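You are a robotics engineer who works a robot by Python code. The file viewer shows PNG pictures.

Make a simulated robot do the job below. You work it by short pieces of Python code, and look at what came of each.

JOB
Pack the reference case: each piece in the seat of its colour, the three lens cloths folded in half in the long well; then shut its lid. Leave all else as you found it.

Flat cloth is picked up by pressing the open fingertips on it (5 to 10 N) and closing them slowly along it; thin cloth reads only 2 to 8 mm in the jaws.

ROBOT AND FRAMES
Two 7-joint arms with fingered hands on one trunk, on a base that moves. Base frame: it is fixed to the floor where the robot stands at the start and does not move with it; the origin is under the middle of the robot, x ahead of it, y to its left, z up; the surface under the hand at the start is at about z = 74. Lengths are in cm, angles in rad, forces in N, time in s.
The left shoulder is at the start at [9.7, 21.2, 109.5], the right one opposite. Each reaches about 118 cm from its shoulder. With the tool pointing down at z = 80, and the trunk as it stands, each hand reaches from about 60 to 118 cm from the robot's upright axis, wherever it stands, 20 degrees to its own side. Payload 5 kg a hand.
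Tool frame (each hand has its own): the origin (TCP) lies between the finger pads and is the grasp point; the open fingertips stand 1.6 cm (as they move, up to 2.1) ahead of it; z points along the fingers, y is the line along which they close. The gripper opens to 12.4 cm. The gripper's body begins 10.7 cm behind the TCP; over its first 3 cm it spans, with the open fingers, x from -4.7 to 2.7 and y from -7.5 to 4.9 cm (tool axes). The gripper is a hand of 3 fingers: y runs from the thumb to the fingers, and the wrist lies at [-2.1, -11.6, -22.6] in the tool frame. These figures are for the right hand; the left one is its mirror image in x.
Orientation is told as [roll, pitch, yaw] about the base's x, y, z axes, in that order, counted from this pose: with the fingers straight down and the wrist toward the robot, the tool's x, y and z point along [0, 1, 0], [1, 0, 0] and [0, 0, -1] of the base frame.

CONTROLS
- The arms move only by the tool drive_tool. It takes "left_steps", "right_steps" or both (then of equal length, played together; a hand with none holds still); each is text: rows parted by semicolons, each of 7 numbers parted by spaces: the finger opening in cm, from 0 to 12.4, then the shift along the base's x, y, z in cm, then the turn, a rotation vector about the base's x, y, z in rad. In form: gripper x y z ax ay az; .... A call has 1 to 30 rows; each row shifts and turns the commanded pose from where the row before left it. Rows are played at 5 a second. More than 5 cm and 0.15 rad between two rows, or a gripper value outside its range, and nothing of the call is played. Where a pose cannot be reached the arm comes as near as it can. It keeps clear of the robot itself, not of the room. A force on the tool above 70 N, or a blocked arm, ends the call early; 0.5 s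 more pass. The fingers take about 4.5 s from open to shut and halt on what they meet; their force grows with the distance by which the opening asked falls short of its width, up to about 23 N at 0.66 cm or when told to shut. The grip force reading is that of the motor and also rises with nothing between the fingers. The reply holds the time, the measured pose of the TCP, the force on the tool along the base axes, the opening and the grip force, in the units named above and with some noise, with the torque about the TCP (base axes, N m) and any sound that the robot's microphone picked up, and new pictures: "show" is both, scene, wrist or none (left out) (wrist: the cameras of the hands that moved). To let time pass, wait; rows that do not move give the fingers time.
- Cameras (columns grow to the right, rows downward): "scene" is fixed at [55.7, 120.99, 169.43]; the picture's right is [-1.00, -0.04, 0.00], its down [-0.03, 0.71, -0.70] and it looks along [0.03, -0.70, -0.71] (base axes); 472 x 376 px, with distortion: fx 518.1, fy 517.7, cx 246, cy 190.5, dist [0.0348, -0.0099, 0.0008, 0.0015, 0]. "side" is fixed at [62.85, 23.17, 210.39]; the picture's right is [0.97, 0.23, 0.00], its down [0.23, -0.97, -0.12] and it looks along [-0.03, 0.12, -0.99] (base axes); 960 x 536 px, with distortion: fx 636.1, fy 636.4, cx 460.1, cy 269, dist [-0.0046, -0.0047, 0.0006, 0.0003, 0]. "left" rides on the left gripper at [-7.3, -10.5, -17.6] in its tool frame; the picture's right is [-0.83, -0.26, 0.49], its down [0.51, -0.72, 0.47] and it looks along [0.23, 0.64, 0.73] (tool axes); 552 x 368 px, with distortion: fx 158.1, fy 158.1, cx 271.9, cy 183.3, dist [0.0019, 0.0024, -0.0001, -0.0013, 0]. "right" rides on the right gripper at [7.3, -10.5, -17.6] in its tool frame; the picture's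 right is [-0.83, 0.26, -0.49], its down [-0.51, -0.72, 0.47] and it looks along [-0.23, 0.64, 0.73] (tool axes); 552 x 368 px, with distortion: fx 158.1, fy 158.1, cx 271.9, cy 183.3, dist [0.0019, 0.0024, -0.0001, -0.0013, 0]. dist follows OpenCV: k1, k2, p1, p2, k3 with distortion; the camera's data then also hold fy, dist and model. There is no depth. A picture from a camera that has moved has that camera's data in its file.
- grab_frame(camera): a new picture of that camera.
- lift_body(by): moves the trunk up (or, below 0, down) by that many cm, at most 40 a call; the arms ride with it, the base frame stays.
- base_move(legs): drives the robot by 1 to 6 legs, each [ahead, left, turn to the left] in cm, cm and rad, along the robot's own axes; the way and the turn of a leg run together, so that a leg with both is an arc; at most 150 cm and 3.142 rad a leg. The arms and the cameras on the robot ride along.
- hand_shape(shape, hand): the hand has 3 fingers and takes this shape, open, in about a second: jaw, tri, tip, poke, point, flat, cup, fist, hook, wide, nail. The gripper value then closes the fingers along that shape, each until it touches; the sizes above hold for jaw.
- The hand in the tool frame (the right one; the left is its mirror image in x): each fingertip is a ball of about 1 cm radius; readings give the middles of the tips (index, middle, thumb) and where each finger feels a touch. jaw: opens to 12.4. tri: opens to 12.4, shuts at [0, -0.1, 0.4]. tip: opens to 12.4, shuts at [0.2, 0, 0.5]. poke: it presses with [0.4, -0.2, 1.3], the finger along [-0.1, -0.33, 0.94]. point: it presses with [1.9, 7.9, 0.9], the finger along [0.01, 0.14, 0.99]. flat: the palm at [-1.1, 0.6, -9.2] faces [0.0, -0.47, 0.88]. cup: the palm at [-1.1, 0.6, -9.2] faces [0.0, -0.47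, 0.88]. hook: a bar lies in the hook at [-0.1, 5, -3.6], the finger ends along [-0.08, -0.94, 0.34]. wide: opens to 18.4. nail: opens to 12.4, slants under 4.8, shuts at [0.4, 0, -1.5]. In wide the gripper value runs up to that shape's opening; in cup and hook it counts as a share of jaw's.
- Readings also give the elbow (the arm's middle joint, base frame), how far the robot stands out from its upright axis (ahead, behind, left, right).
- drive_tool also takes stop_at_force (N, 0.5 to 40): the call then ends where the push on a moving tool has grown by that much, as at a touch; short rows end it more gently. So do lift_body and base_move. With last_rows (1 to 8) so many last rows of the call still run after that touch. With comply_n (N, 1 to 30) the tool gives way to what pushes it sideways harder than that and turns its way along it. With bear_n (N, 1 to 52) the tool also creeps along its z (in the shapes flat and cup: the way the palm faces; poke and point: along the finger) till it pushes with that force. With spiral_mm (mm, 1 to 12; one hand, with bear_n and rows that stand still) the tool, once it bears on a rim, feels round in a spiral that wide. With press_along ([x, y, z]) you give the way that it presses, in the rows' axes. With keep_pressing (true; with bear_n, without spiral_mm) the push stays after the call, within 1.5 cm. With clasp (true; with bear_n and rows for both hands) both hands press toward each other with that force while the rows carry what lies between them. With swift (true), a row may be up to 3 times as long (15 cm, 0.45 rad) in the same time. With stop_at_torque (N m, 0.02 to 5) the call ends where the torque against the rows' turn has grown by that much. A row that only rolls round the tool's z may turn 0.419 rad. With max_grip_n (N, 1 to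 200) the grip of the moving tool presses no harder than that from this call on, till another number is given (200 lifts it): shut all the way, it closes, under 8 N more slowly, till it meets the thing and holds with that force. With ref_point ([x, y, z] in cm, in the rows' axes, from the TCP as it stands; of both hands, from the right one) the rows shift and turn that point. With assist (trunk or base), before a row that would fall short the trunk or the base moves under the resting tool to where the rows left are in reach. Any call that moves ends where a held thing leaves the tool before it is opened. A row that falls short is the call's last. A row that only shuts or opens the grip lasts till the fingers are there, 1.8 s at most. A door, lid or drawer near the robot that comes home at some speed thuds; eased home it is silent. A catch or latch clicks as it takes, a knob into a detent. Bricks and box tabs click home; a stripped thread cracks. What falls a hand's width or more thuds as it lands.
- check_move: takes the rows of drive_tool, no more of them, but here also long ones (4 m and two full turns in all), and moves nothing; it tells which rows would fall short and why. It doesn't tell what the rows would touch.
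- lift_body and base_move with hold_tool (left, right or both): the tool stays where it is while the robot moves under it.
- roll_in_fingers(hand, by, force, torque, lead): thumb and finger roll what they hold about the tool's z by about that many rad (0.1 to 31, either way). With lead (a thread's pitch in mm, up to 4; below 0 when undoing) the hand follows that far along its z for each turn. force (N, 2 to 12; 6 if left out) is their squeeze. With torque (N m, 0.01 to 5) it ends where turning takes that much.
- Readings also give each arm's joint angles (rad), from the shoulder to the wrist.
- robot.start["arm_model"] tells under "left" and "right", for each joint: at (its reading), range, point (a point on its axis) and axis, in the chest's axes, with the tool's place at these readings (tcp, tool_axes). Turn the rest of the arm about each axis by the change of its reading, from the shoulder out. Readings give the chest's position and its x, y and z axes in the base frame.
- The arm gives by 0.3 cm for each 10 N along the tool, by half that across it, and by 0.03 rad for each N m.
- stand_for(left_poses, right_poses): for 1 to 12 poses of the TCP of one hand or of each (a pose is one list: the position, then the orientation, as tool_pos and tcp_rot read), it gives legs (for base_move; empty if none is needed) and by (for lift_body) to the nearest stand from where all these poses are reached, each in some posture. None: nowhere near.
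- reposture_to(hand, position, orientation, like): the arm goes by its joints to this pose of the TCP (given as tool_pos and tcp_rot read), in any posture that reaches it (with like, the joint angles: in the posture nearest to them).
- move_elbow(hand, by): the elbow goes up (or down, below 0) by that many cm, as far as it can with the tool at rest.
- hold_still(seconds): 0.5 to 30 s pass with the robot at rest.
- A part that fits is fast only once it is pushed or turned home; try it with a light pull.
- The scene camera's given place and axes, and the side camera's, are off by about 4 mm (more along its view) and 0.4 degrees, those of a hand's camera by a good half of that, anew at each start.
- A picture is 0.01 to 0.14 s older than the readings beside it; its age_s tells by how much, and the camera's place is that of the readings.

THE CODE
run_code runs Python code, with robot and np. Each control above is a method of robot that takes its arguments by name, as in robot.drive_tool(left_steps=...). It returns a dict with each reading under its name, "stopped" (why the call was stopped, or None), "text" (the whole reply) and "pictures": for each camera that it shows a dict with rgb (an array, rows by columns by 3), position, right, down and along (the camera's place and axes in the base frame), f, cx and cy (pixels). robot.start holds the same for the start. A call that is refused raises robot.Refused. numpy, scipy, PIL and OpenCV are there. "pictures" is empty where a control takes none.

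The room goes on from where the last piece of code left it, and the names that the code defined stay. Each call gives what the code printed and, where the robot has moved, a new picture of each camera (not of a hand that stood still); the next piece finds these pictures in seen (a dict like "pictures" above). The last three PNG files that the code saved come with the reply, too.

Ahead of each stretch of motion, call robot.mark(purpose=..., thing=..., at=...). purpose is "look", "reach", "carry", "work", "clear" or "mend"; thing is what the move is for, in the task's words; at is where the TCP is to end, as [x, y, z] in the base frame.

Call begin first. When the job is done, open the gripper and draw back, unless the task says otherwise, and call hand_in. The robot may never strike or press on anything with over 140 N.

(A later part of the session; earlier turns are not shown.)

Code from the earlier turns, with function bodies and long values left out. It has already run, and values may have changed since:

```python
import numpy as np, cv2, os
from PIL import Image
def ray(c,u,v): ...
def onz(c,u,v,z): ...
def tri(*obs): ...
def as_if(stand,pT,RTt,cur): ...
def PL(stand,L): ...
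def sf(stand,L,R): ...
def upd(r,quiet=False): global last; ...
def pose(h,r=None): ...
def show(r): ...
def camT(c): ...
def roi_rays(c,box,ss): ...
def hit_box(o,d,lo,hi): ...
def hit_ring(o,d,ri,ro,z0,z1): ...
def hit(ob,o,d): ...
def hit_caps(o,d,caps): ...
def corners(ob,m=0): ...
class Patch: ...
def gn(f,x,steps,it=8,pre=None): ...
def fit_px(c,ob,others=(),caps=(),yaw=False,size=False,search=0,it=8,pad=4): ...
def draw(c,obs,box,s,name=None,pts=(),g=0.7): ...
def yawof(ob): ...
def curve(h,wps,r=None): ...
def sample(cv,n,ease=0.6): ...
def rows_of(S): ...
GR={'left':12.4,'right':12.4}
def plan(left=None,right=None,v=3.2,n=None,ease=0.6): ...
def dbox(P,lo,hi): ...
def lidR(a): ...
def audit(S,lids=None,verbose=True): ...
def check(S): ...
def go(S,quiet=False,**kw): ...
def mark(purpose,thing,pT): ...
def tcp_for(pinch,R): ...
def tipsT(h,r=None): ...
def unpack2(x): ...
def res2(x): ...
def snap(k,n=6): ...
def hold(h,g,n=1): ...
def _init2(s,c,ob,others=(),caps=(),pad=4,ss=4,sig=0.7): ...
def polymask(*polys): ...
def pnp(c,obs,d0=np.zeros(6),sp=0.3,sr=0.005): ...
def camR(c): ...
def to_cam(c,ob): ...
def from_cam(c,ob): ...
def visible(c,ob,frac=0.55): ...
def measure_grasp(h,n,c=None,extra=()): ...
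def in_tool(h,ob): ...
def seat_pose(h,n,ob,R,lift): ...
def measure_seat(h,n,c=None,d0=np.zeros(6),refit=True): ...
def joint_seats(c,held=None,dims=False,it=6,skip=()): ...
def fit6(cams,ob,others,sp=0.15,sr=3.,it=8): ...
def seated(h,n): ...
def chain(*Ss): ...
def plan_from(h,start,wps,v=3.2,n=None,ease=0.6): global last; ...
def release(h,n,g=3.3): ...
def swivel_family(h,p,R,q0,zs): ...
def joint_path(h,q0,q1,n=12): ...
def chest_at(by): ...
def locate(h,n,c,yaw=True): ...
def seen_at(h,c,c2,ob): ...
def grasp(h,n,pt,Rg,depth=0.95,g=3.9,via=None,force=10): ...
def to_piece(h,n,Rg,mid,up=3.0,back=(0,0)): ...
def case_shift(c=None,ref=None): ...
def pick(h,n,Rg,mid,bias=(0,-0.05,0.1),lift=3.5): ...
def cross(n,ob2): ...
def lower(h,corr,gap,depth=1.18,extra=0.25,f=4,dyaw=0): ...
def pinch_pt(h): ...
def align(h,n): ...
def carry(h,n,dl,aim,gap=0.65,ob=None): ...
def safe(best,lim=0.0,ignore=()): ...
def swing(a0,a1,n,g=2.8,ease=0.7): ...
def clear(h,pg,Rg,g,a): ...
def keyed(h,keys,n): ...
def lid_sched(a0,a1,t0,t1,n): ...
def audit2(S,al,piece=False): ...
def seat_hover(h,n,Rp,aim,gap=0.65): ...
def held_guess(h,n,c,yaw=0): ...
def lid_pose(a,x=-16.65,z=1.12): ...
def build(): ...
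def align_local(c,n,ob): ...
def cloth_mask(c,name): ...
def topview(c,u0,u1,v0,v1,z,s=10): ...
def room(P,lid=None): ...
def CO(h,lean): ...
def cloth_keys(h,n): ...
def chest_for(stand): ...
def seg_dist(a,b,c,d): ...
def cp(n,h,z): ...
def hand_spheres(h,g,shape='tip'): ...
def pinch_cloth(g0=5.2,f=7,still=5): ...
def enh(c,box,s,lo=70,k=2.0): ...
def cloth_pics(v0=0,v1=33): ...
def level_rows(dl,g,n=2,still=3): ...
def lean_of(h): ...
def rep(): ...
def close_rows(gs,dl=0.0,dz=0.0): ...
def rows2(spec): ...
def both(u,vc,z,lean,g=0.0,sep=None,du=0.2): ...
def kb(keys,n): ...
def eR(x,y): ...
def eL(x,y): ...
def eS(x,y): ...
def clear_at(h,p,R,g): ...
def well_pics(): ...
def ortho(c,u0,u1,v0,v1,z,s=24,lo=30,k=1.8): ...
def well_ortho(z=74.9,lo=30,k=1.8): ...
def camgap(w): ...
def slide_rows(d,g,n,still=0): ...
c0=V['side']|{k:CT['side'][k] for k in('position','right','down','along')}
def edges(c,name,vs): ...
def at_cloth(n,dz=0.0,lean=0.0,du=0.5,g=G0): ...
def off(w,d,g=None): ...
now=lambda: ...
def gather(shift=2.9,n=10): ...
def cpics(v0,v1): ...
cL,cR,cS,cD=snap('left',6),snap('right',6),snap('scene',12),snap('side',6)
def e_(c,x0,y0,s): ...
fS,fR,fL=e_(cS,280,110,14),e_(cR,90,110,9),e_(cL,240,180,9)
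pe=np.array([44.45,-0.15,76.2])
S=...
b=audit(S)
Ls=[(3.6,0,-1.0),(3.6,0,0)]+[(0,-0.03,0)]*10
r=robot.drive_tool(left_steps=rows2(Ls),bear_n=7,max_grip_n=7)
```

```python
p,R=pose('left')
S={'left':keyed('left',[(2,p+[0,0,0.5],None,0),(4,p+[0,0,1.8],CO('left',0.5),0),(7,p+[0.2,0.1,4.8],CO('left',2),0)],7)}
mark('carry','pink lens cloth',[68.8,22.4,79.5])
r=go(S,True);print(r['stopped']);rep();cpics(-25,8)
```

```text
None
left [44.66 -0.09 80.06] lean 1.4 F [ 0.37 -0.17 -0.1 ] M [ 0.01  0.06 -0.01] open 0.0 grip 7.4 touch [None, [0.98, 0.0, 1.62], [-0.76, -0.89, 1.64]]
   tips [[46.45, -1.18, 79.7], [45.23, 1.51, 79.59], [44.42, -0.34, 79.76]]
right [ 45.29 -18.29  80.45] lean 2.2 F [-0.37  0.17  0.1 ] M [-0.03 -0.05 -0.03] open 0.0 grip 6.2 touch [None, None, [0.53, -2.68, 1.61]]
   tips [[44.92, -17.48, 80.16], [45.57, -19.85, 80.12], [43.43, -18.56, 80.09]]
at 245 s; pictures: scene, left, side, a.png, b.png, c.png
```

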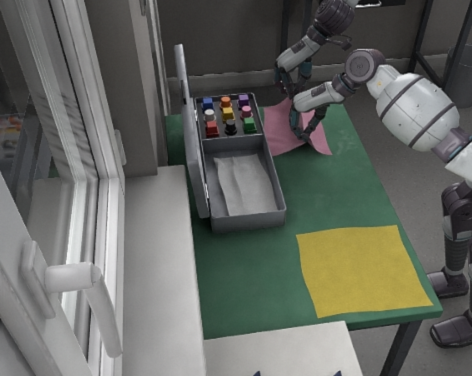

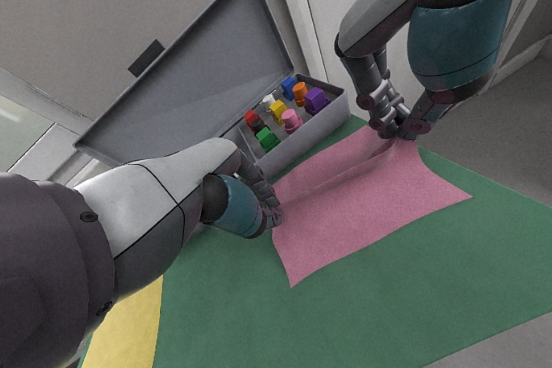

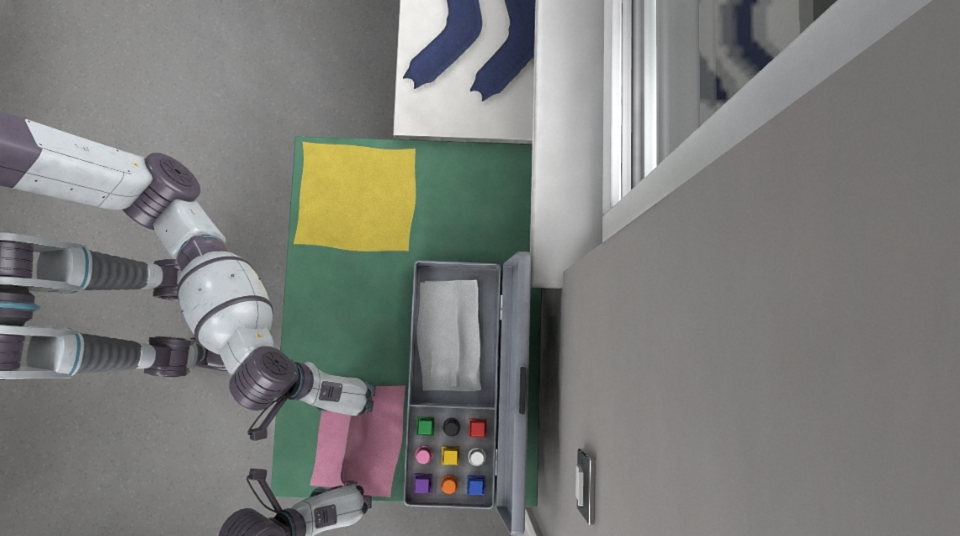

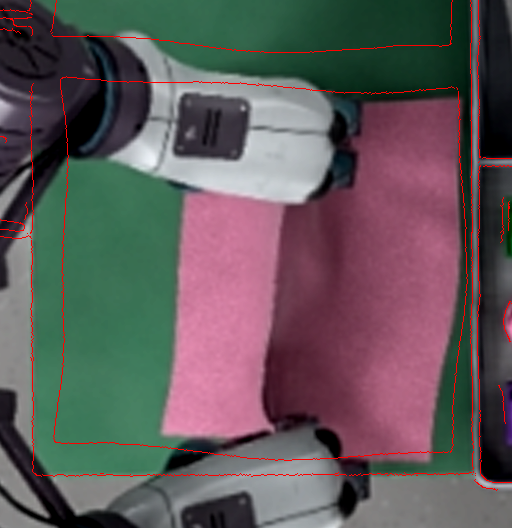

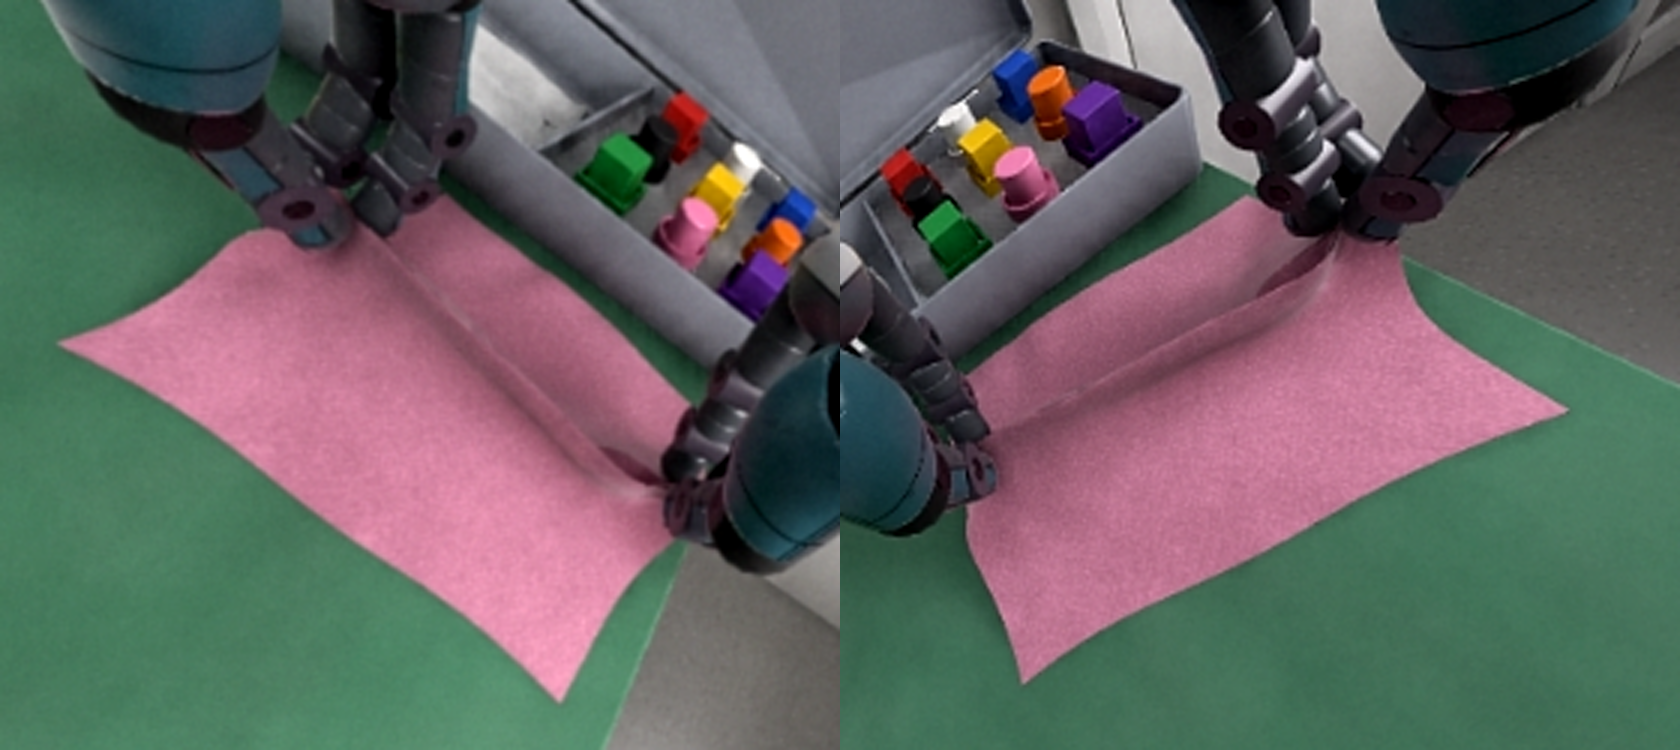

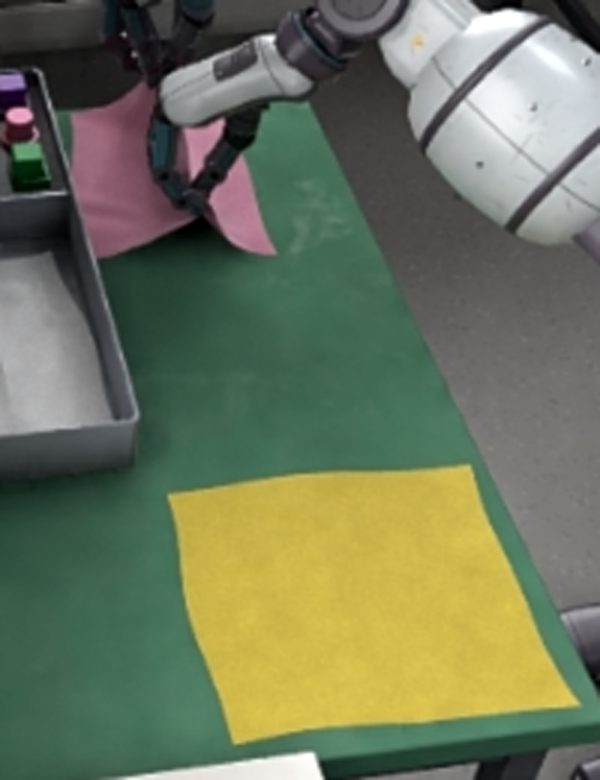

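```python
w=now();SEP=w['left'][0][1]-w['right'][0][1];print(SEP);vc0=(w['left'][0][1]+w['right'][0][1])/2
B=lambda u,vc,z,lean,g=0.0,du=-0.5: both(u,vc,z,lean,g,du=du)
S=kb([(4,B(45.0,vc0+0.3,88.0,3)),(8,B(46.5,-3.5,94.3,7)),(13,B(51.5,9.0,95.5,10)),(16,B(56.8,12.8,94.8,10)),(18,B(58.8,13.1,92.3,9)),(21,B(59.1,13.1,88.0,8))],21)
print([rows_of(L)[1] for L in S.values()]);b=audit(S)
if safe(b):
    r=go(S,True);print(r['stopped']);rep();well_pics()
```

```text
18.196767154588212
[np.True_, np.True_]
left 21 rows; ik err 0.00 end q [ 0.66  0.36 -0.59  1.82  0.16 -1.28  0.52] end elbow [10.59 51.13 95.17] min elbow z 91 {'table': (4.4, 0, 17)}
right 21 rows; ik err 0.00 end q [ 1.45  0.76 -1.69  1.81  0.42 -0.98  1.34] end elbow [ 24.19 -36.3  122.02] min elbow z 122 {'table': (4.8, 0, 17)}
None
left [58.52 22.24 87.96] lean 8.5 F [-0.12 -0.08 -0.4 ] M [ 0.01 -0.02  0.01] open 0.0 grip 6.9 touch [None, [0.98, 0.0, 1.62], [-0.76, -0.89, 1.64]]
   tips [[60.35, 21.16, 87.82], [59.13, 23.84, 87.57], [58.3, 21.99, 87.68]]
right [59.55  3.98 87.96] lean 8.0 F [-0.85  0.37  0.4 ] M [-0.06 -0.07 -0.05] open 0.0 grip 6.9 touch [None, None, [0.53, -2.68, 1.61]]
   tips [[59.22, 4.78, 87.64], [59.87, 2.41, 87.65], [57.74, 3.7, 87.41]]
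at 250 s; pictures: scene, right, left, side, a.png, b.png, c.png
```

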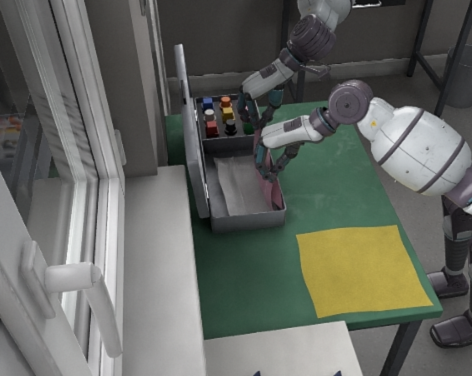

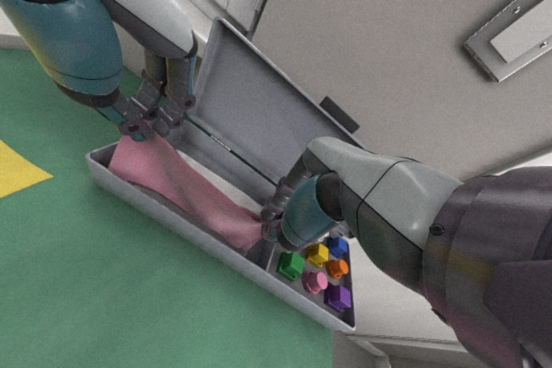

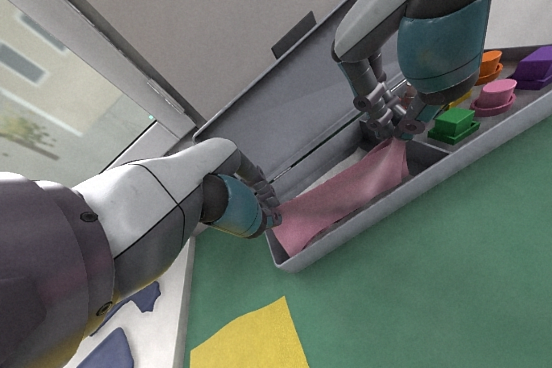

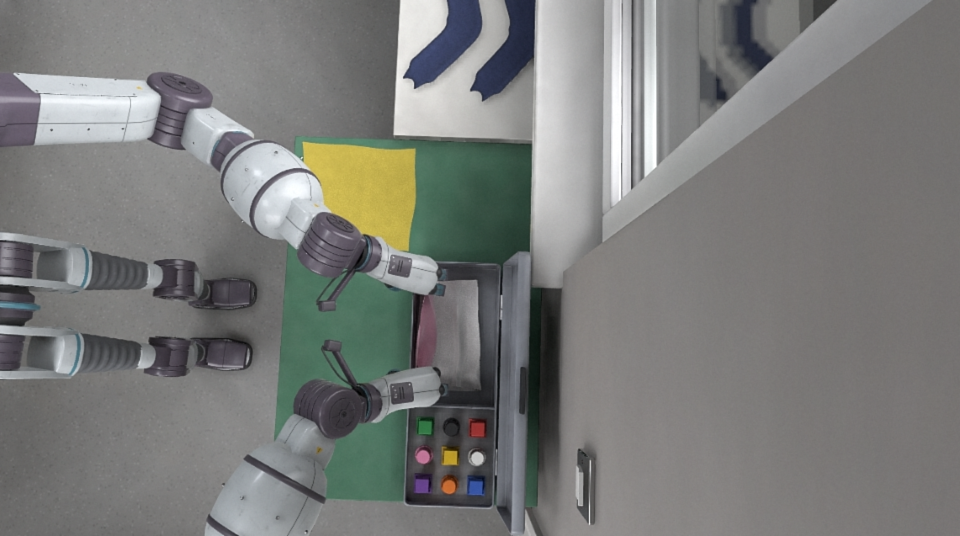

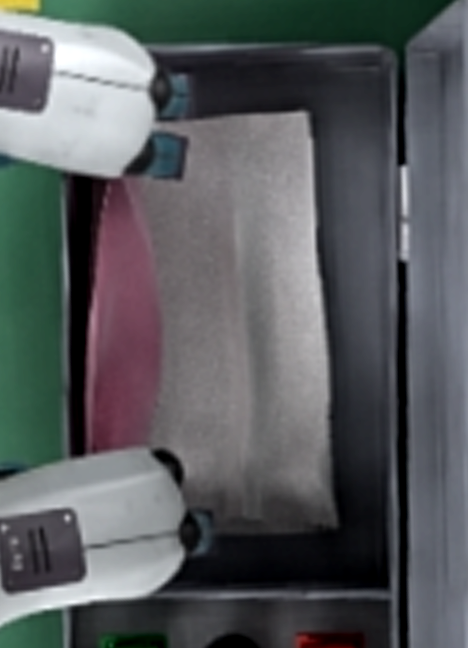

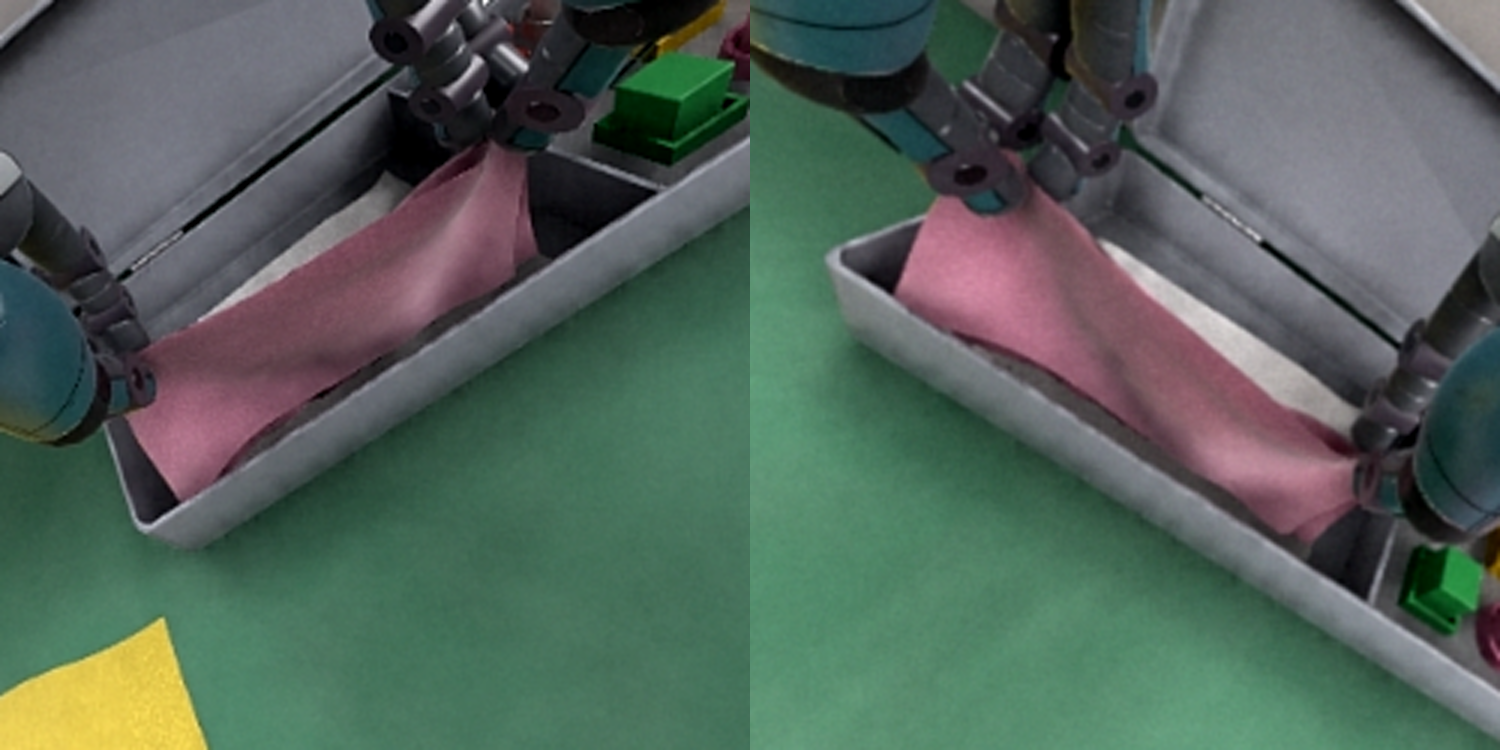

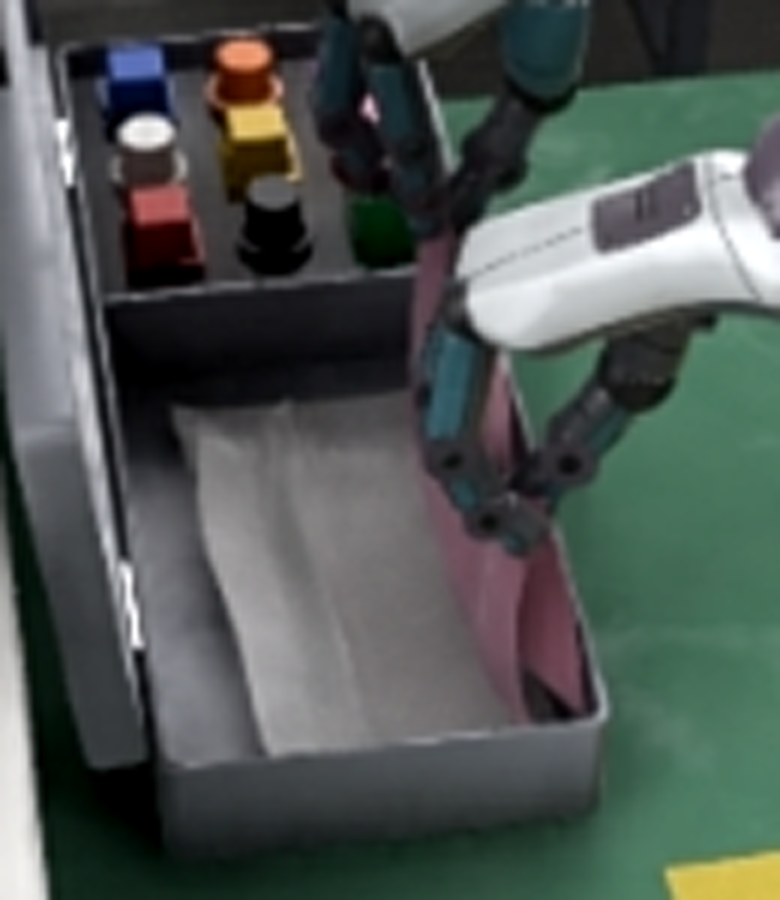

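```python
cL,cR=snap('left',4),snap('right',4)
fL=e_(cL,230,90,3);fR_=e_(cR,60,70,3);fR=lambda x,y:fR_(x-750,y)
print('far-right',tri(fL(538,257),fR(1312,543)),'near-right',tri(fL(514,276),fR(1287,540)))
for z in (75.3,76,77,78): print(z,onz(*fL(538,257),z),onz(*fR(1312,543),z))
```

```text
far-right (array([58.79,  2.04, 76.96]), [0.41, 0.41]) near-right (array([58.82,  3.22, 76.05]), [0.16, 0.16])
75.3 [59.17  1.23 75.3 ] [60.07  1.52 75.3 ]
76 [58.81  1.61 76.  ] [59.72  1.72 76.  ]
77 [58.31  2.14 77.  ] [59.23  2.01 77.  ]
78 [57.8   2.68 78.  ] [58.73  2.3  78.  ]
at 250 s; pictures: none, as the robot has not moved
```

```python
S=kb([(2,B(59.3,13.1,86.6,8)),(4,B(61.7,13.1,85.3,9)),(7,B(65.0,13.1,83.0,11)),(9,B(67.2,13.1,81.0,12)),(12,B(68.8,13.1,79.1,13))],12)
b=audit(S)
if safe(b):
    r=go(S,True);print(r['stopped']);rep();well_pics()
```

```text
left 12 rows; ik err 0.00 end q [ 0.74  0.29 -0.65  1.44  0.09 -0.92  0.54] end elbow [14.01 48.02 96.23] min elbow z 96 {'table': (3.3, 12, 10), 'case': (1.9, 12, 18), 'lid': (2.3, 12, 18)}
right 12 rows; ik err 0.00 end q [ 1.35  0.59 -1.68  1.43  0.27 -0.75  1.37] end elbow [ 26.52 -29.9  116.79] min elbow z 117 {'table': (3.3, 12, 10), 'case': (1.0, 12, 18), 'lid': (1.3, 12, 18)}
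None
left [68.33 22.18 79.08] lean 12.8 F [ 0.28 -0.16 -0.2 ] M [0.02 0.05 0.  ] open 0.0 grip 6.9 touch [None, [0.98, 0.0, 1.62], [-0.76, -0.89, 1.64]]
   tips [[70.16, 21.08, 79.07], [68.99, 23.78, 78.74], [68.13, 21.94, 78.79]]
right [69.27  4.04 79.05] lean 13.1 F [-0.85  0.37  0.3 ] M [-0.06 -0.06 -0.07] open 0.0 grip 7.1 touch [None, None, [0.53, -2.68, 1.61]]
   tips [[68.97, 4.84, 78.7], [69.62, 2.47, 78.77], [67.52, 3.76, 78.34]]
at 254 s; pictures: scene, right, left, side, a.png, b.png, c.png
```

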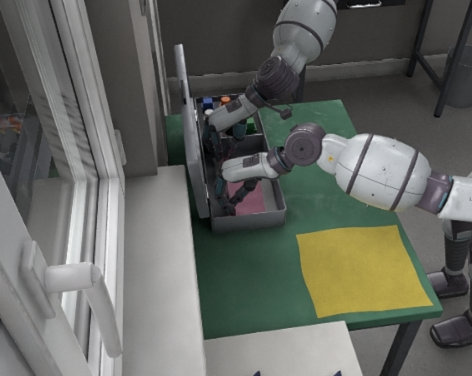

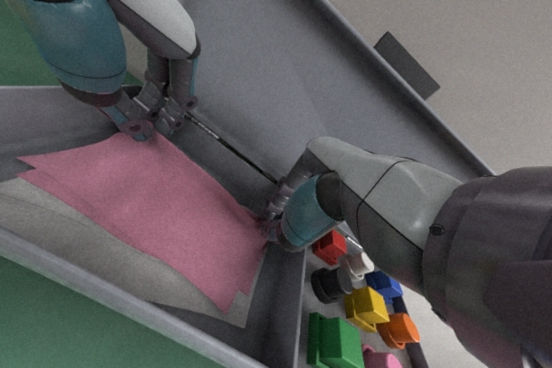

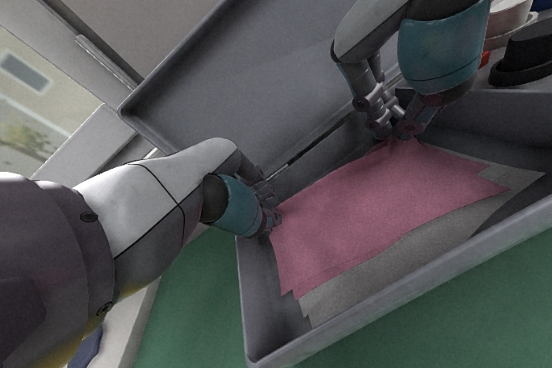

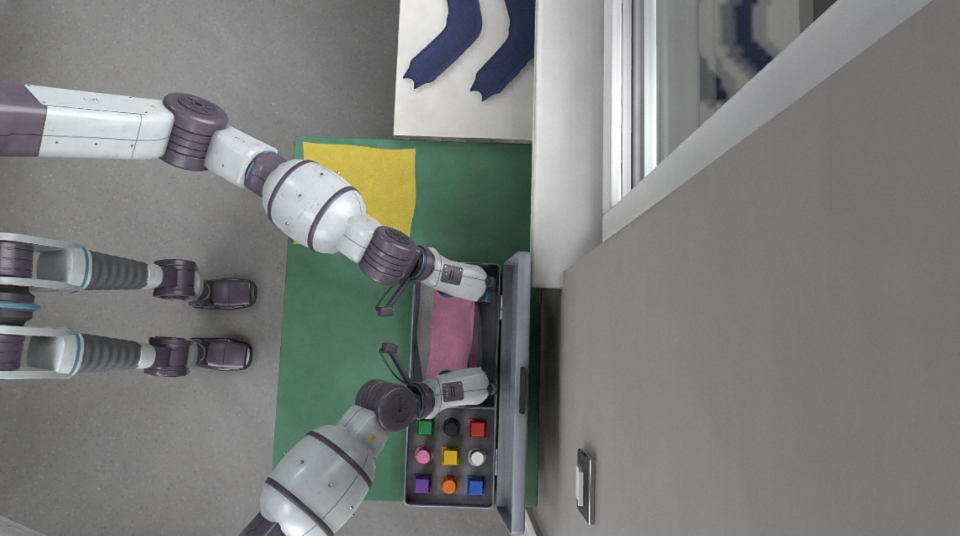

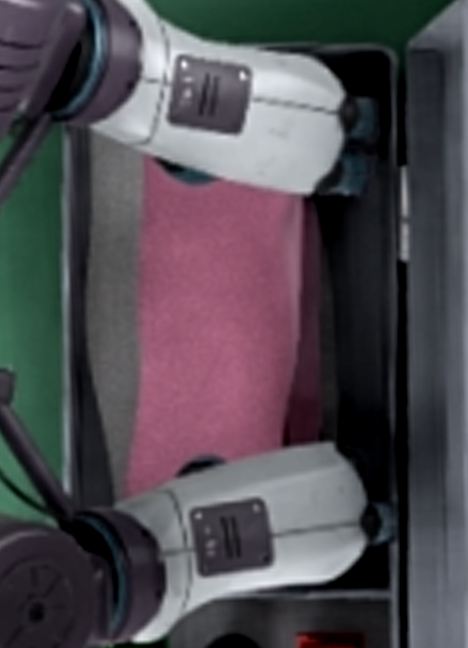

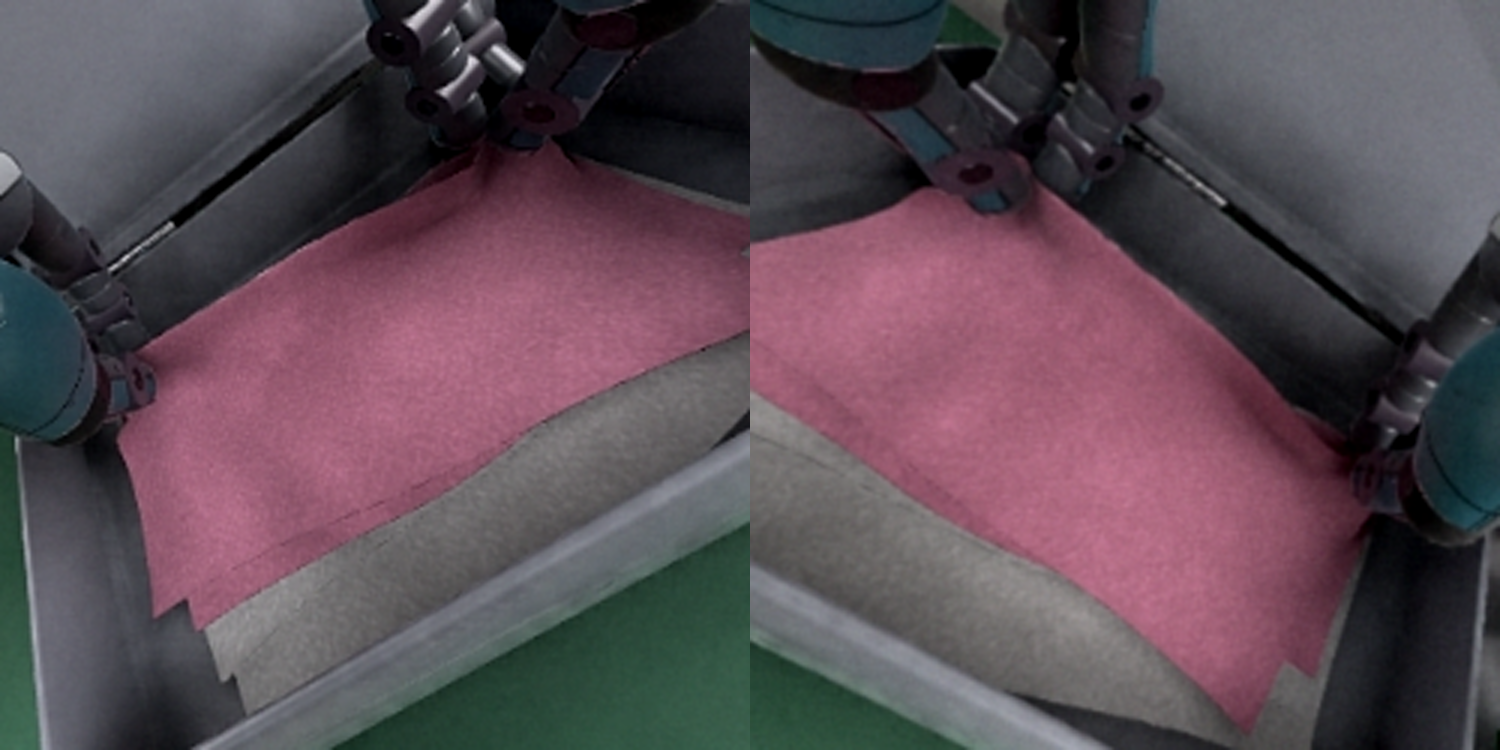

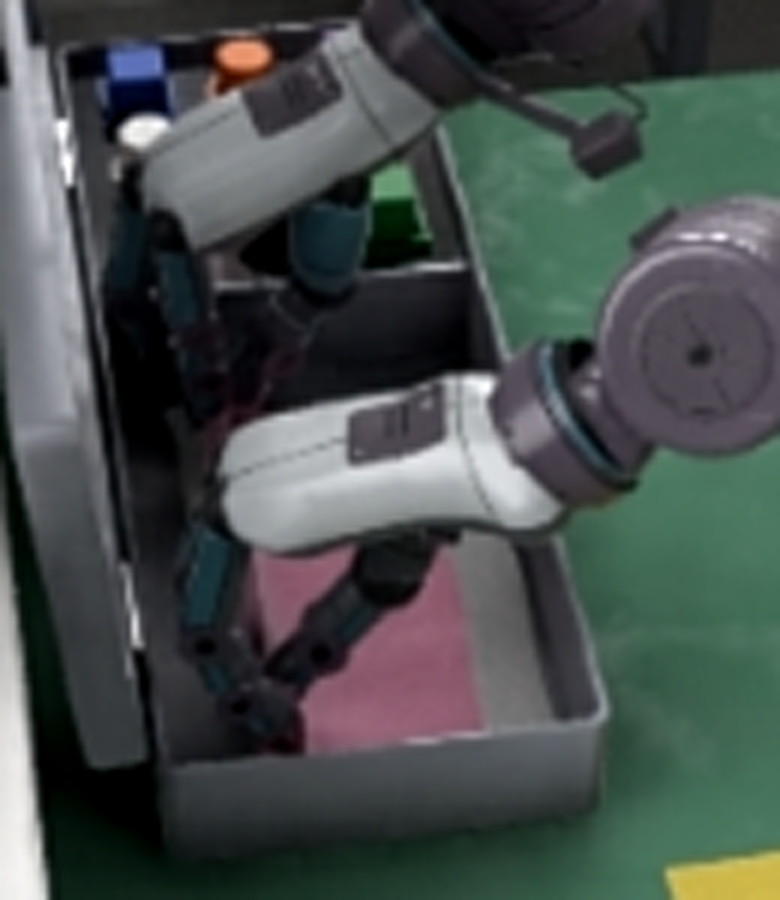

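```python
S=kb([(3,B(69.2,13.1,79.1,14,1.7,du=-0.1)),(4,B(69.2,13.1,79.3,14,1.8,du=-0.1)),(7,B(68.6,13.1,83.3,13,2.0,du=0))],7)
b=audit(S)
if safe(b):
    mark('clear','pink lens cloth',[68.6,22.2,83.3])
    r=go(S,True);print(r['stopped']);rep();well_pics();well_ortho(75.5,20,1.6)
```

```text
left 7 rows; ik err 0.00 end q [ 0.77  0.31 -0.64  1.5   0.12 -1.    0.52] end elbow [15.04 48.64 97.03] min elbow z 96 {'sill': (5.0, 7, 19), 'table': (3.1, 3, 10), 'case': (0.9, 3, 18), 'lid': (1.0, 3, 18)}
right 7 rows; ik err 0.00 end q [ 1.4   0.64 -1.67  1.52  0.32 -0.81  1.34] end elbow [ 26.48 -31.59 118.95] min elbow z 116 {'table': (3.1, 3, 10), 'case': (0.8, 3, 18), 'lid': (0.8, 3, 18)}
None
left [68.62 22.18 83.32] lean 13.2 F [0.31 0.04 0.2 ] M [-0.    0.05 -0.03] open 1.76 grip 0.0 touch [None, [0.98, 0.0, 1.62], [-0.76, -0.89, 1.64]]
   tips [[70.59, 21.14, 83.25], [70.89, 23.54, 83.27], [66.7, 22.49, 82.42]]
right [68.62  3.97 83.29] lean 13.1 F [-0.71  0.55  0.2 ] M [-0.08 -0.08 -0.08] open 1.82 grip 0.1 touch [None, None, [0.53, -2.68, 1.61]]
   tips [[70.49, 5.05, 83.2], [70.84, 2.69, 83.33], [66.83, 3.71, 82.39]]
at 256 s; pictures: scene, right, left, side, b.png, c.png, a.png
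```

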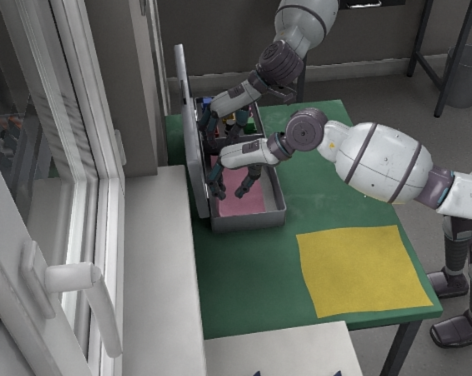

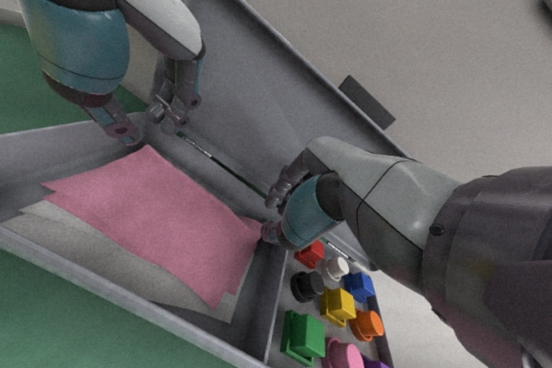

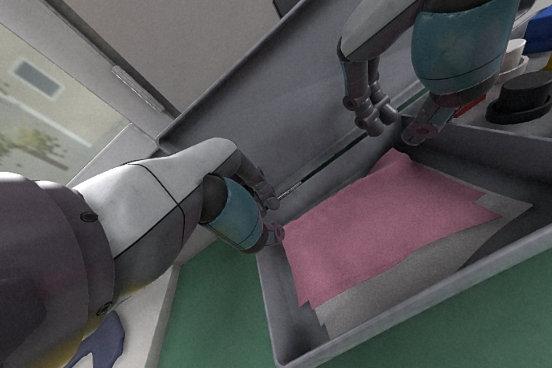

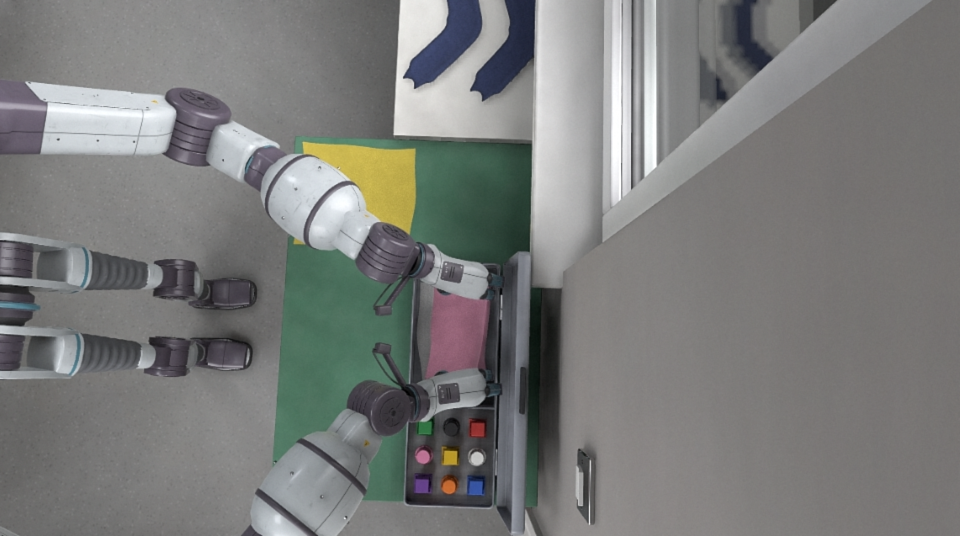

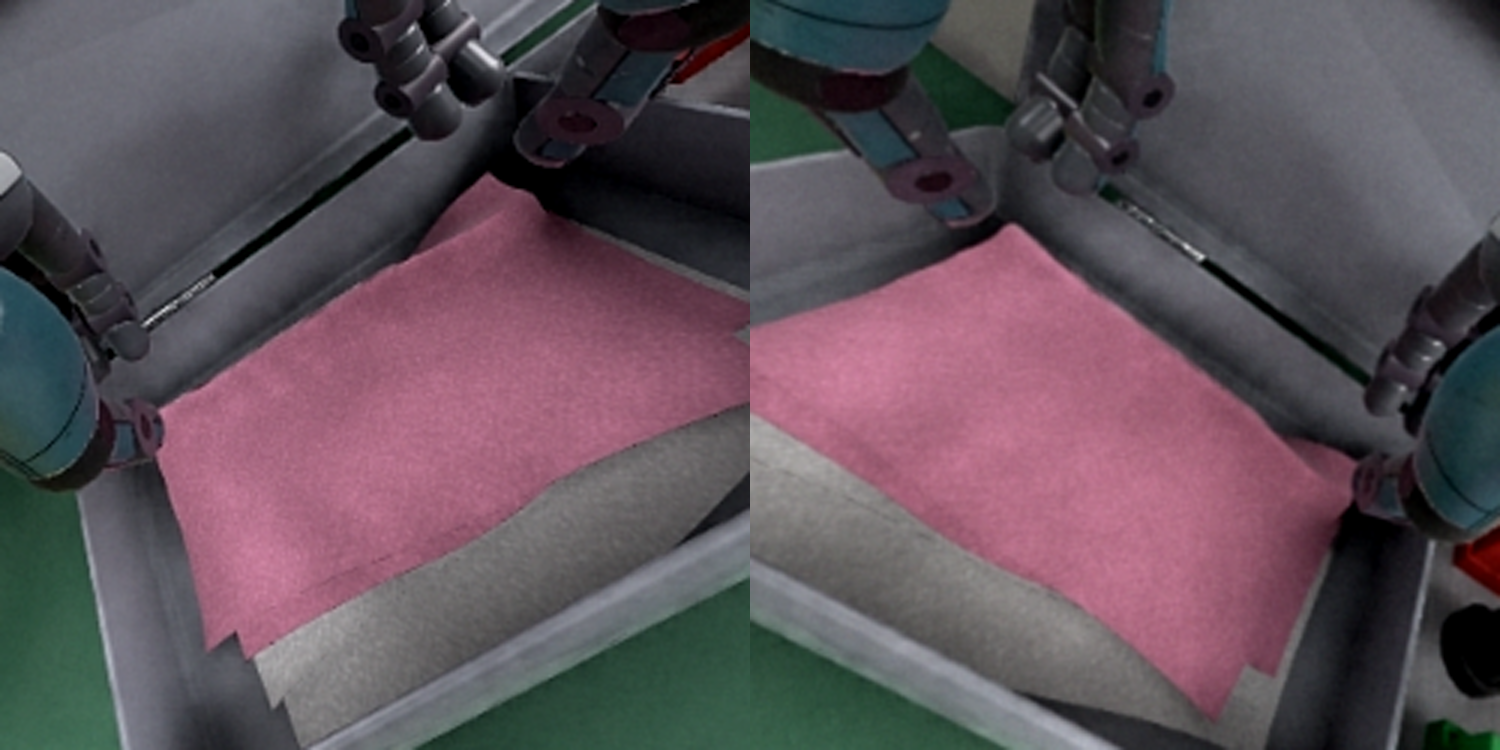

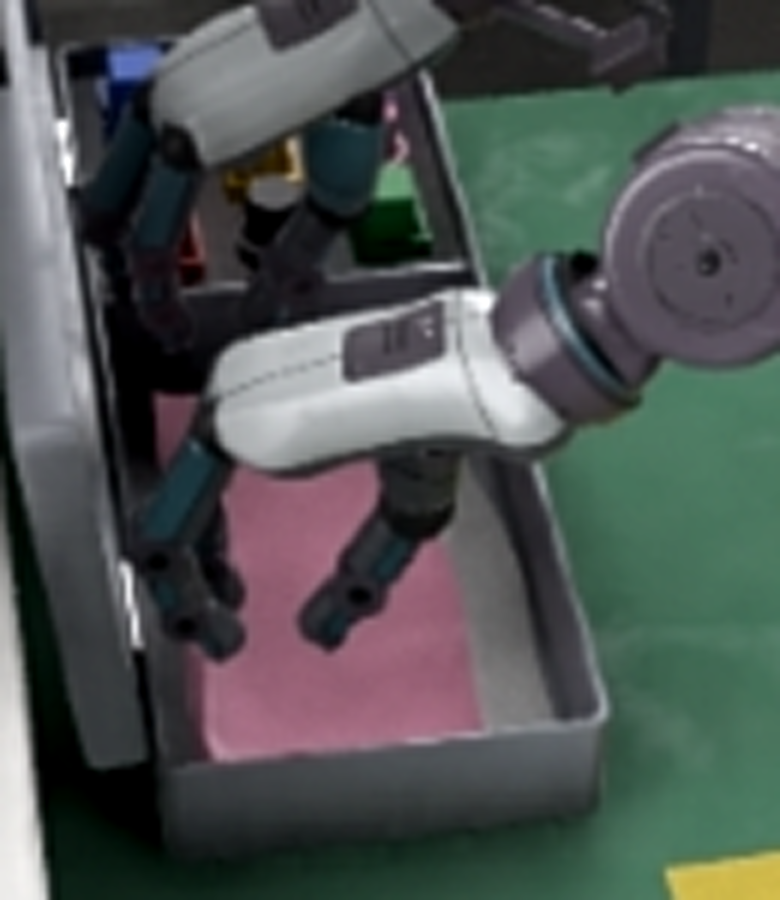

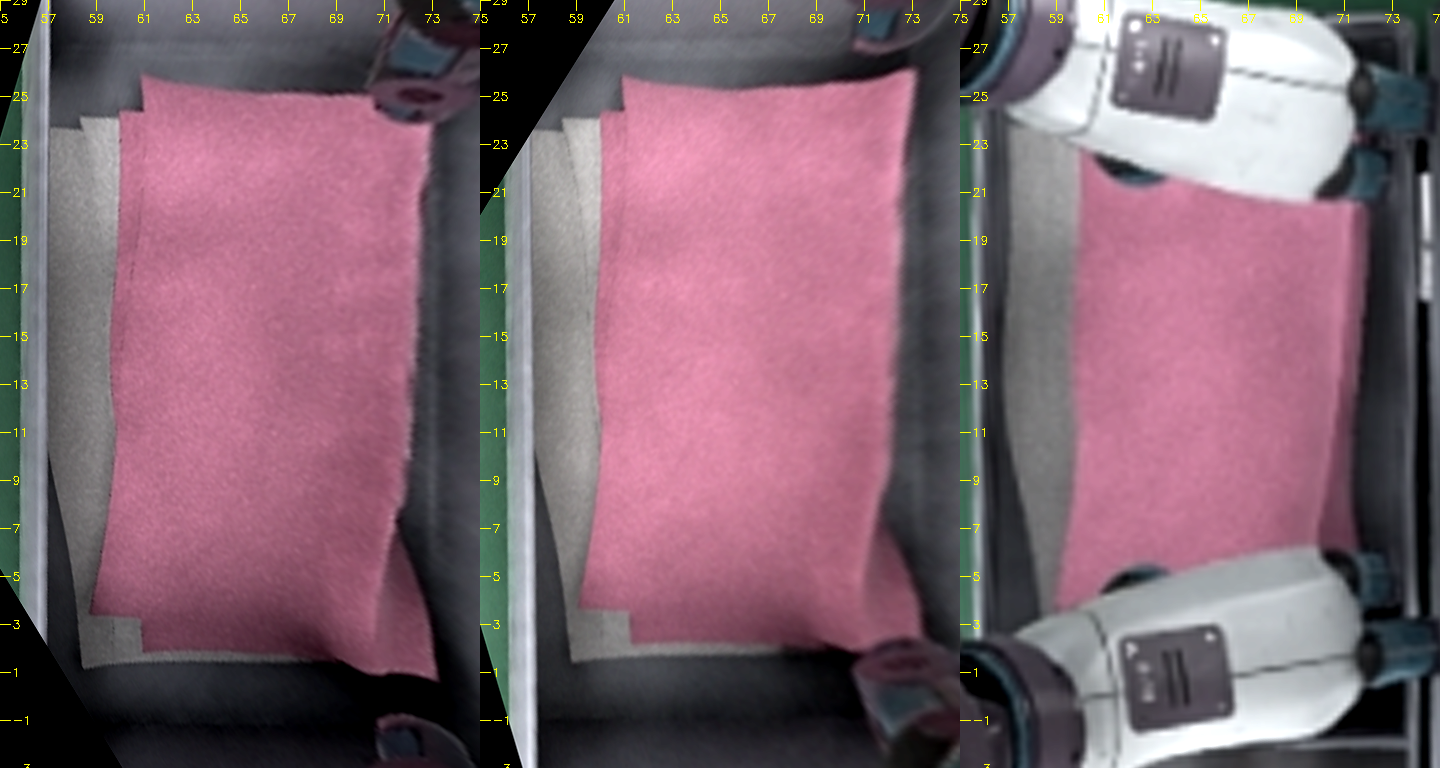

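```python
for x in edges(c0,'yellow',[31.3,32.5,37,42,47]): print(x)
G0=6.2;LEAN={'left':1.1,'right':1.7}
aty=lambda dz=0.0,lean=0.0: at_cloth('yellow',dz,lean,du=0.15,g=G0)
S=kb([(3,both(63.0,16.5,85.5,10,3.2,sep=18.4,du=0)),(10,off(aty(7.0,3),(3.0,-4.0,0))),(13,aty(2.2,0.5)),(15,aty())],15)
print([rows_of(L)[1] for L in S.values()]);b=audit(S);check(S)
```

```text
(31.3, 29.1, 54.05, 41.58)
(32.5, 29.2, 54.05, 41.62)
(37, 29.75, 57.95, 43.85)
(42, 29.7, 54.3, 42.0)
(47, 30.0, 57.95, 43.98)
[np.True_, np.True_]
left 15 rows; ik err 0.00 end q [ 0.2   0.93 -0.37  1.92  0.53 -0.86  0.48] end elbow [ -9.01  73.52 105.32] min elbow z 97 {'sill': (4.9, 0, 19), 'table': (0.7, 15, 10), 'nb': (3.4, 15, 18), 'case': (3.2, 0, 17), 'lid': (2.8, 0, 19)}
right 15 rows; ik err 0.00 end q [ 1.22  0.25 -1.74  1.73  0.27 -1.36  1.6 ] end elbow [ 28.45 -14.36 108.94] min elbow z 109 {'table': (0.8, 15, 10), 'case': (3.2, 0, 17), 'lid': (2.8, 0, 19)}
check: every row is in reach
left fingertips at the last pose, as now bent (base frame): [[33.7, 57.7, 75.8], [33.6, 60.1, 75.8], [29.6, 58.3, 75.9]]
right fingertips at the last pose, as now bent (base frame): [[36.4, 41.2, 76.1], [37.3, 39.0, 76.1], [33.0, 39.2, 76.1]]
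at 256 s; pictures: scene, side
```

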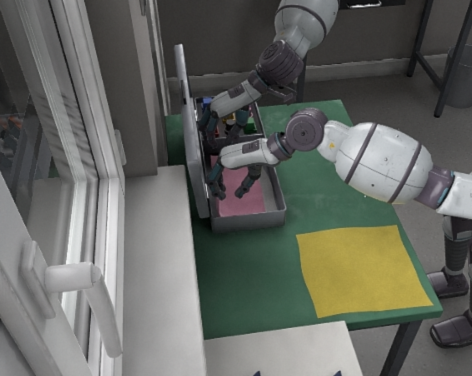

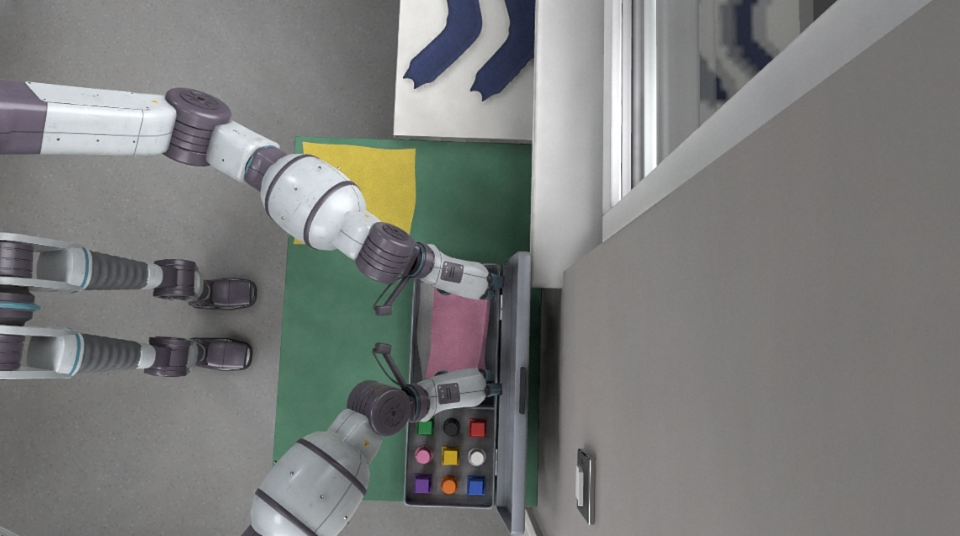

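```python
if safe(b):
    mark('reach','yellow lens cloth',aty()['left'][0])
    r=go(S,True);print(r['stopped'])
    st='; '.join(['%.2f 0 0 0 0 0 0'%G0]*4)
    r=robot.drive_tool(left_steps=st,right_steps=st,bear_n=7);upd(r,True);print(r['stopped']);rep();cpics(25,58)
    Image.fromarray(ortho(snap('side',8),55,75,-3,29,75.5,24,30,1.4)).save('c.png')
```

```text
None
None
left [42.28 51.18 75.71] lean 0.8 F [1.1 0.4 7.9] M [ 0.04  0.35 -0.05] open 6.08 grip 0.2 touch [None, None, [-0.39, -4.75, 1.56]]
   tips [[46.13, 49.84, 75.22], [46.53, 52.12, 75.31], [38.14, 51.78, 75.27]]
right [41.79 32.47 75.96] lean 1.3 F [-0.82 -1.06  7.4 ] M [-0.09  0.16 -0.02] open 6.14 grip 0.0 touch [None, None, [0.42, -4.66, 1.54]]
   tips [[45.69, 33.95, 75.54], [46.05, 31.44, 75.59], [37.74, 31.77, 75.5]]
at 260 s; pictures: scene, right, left, side, a.png, b.png, c.png
```

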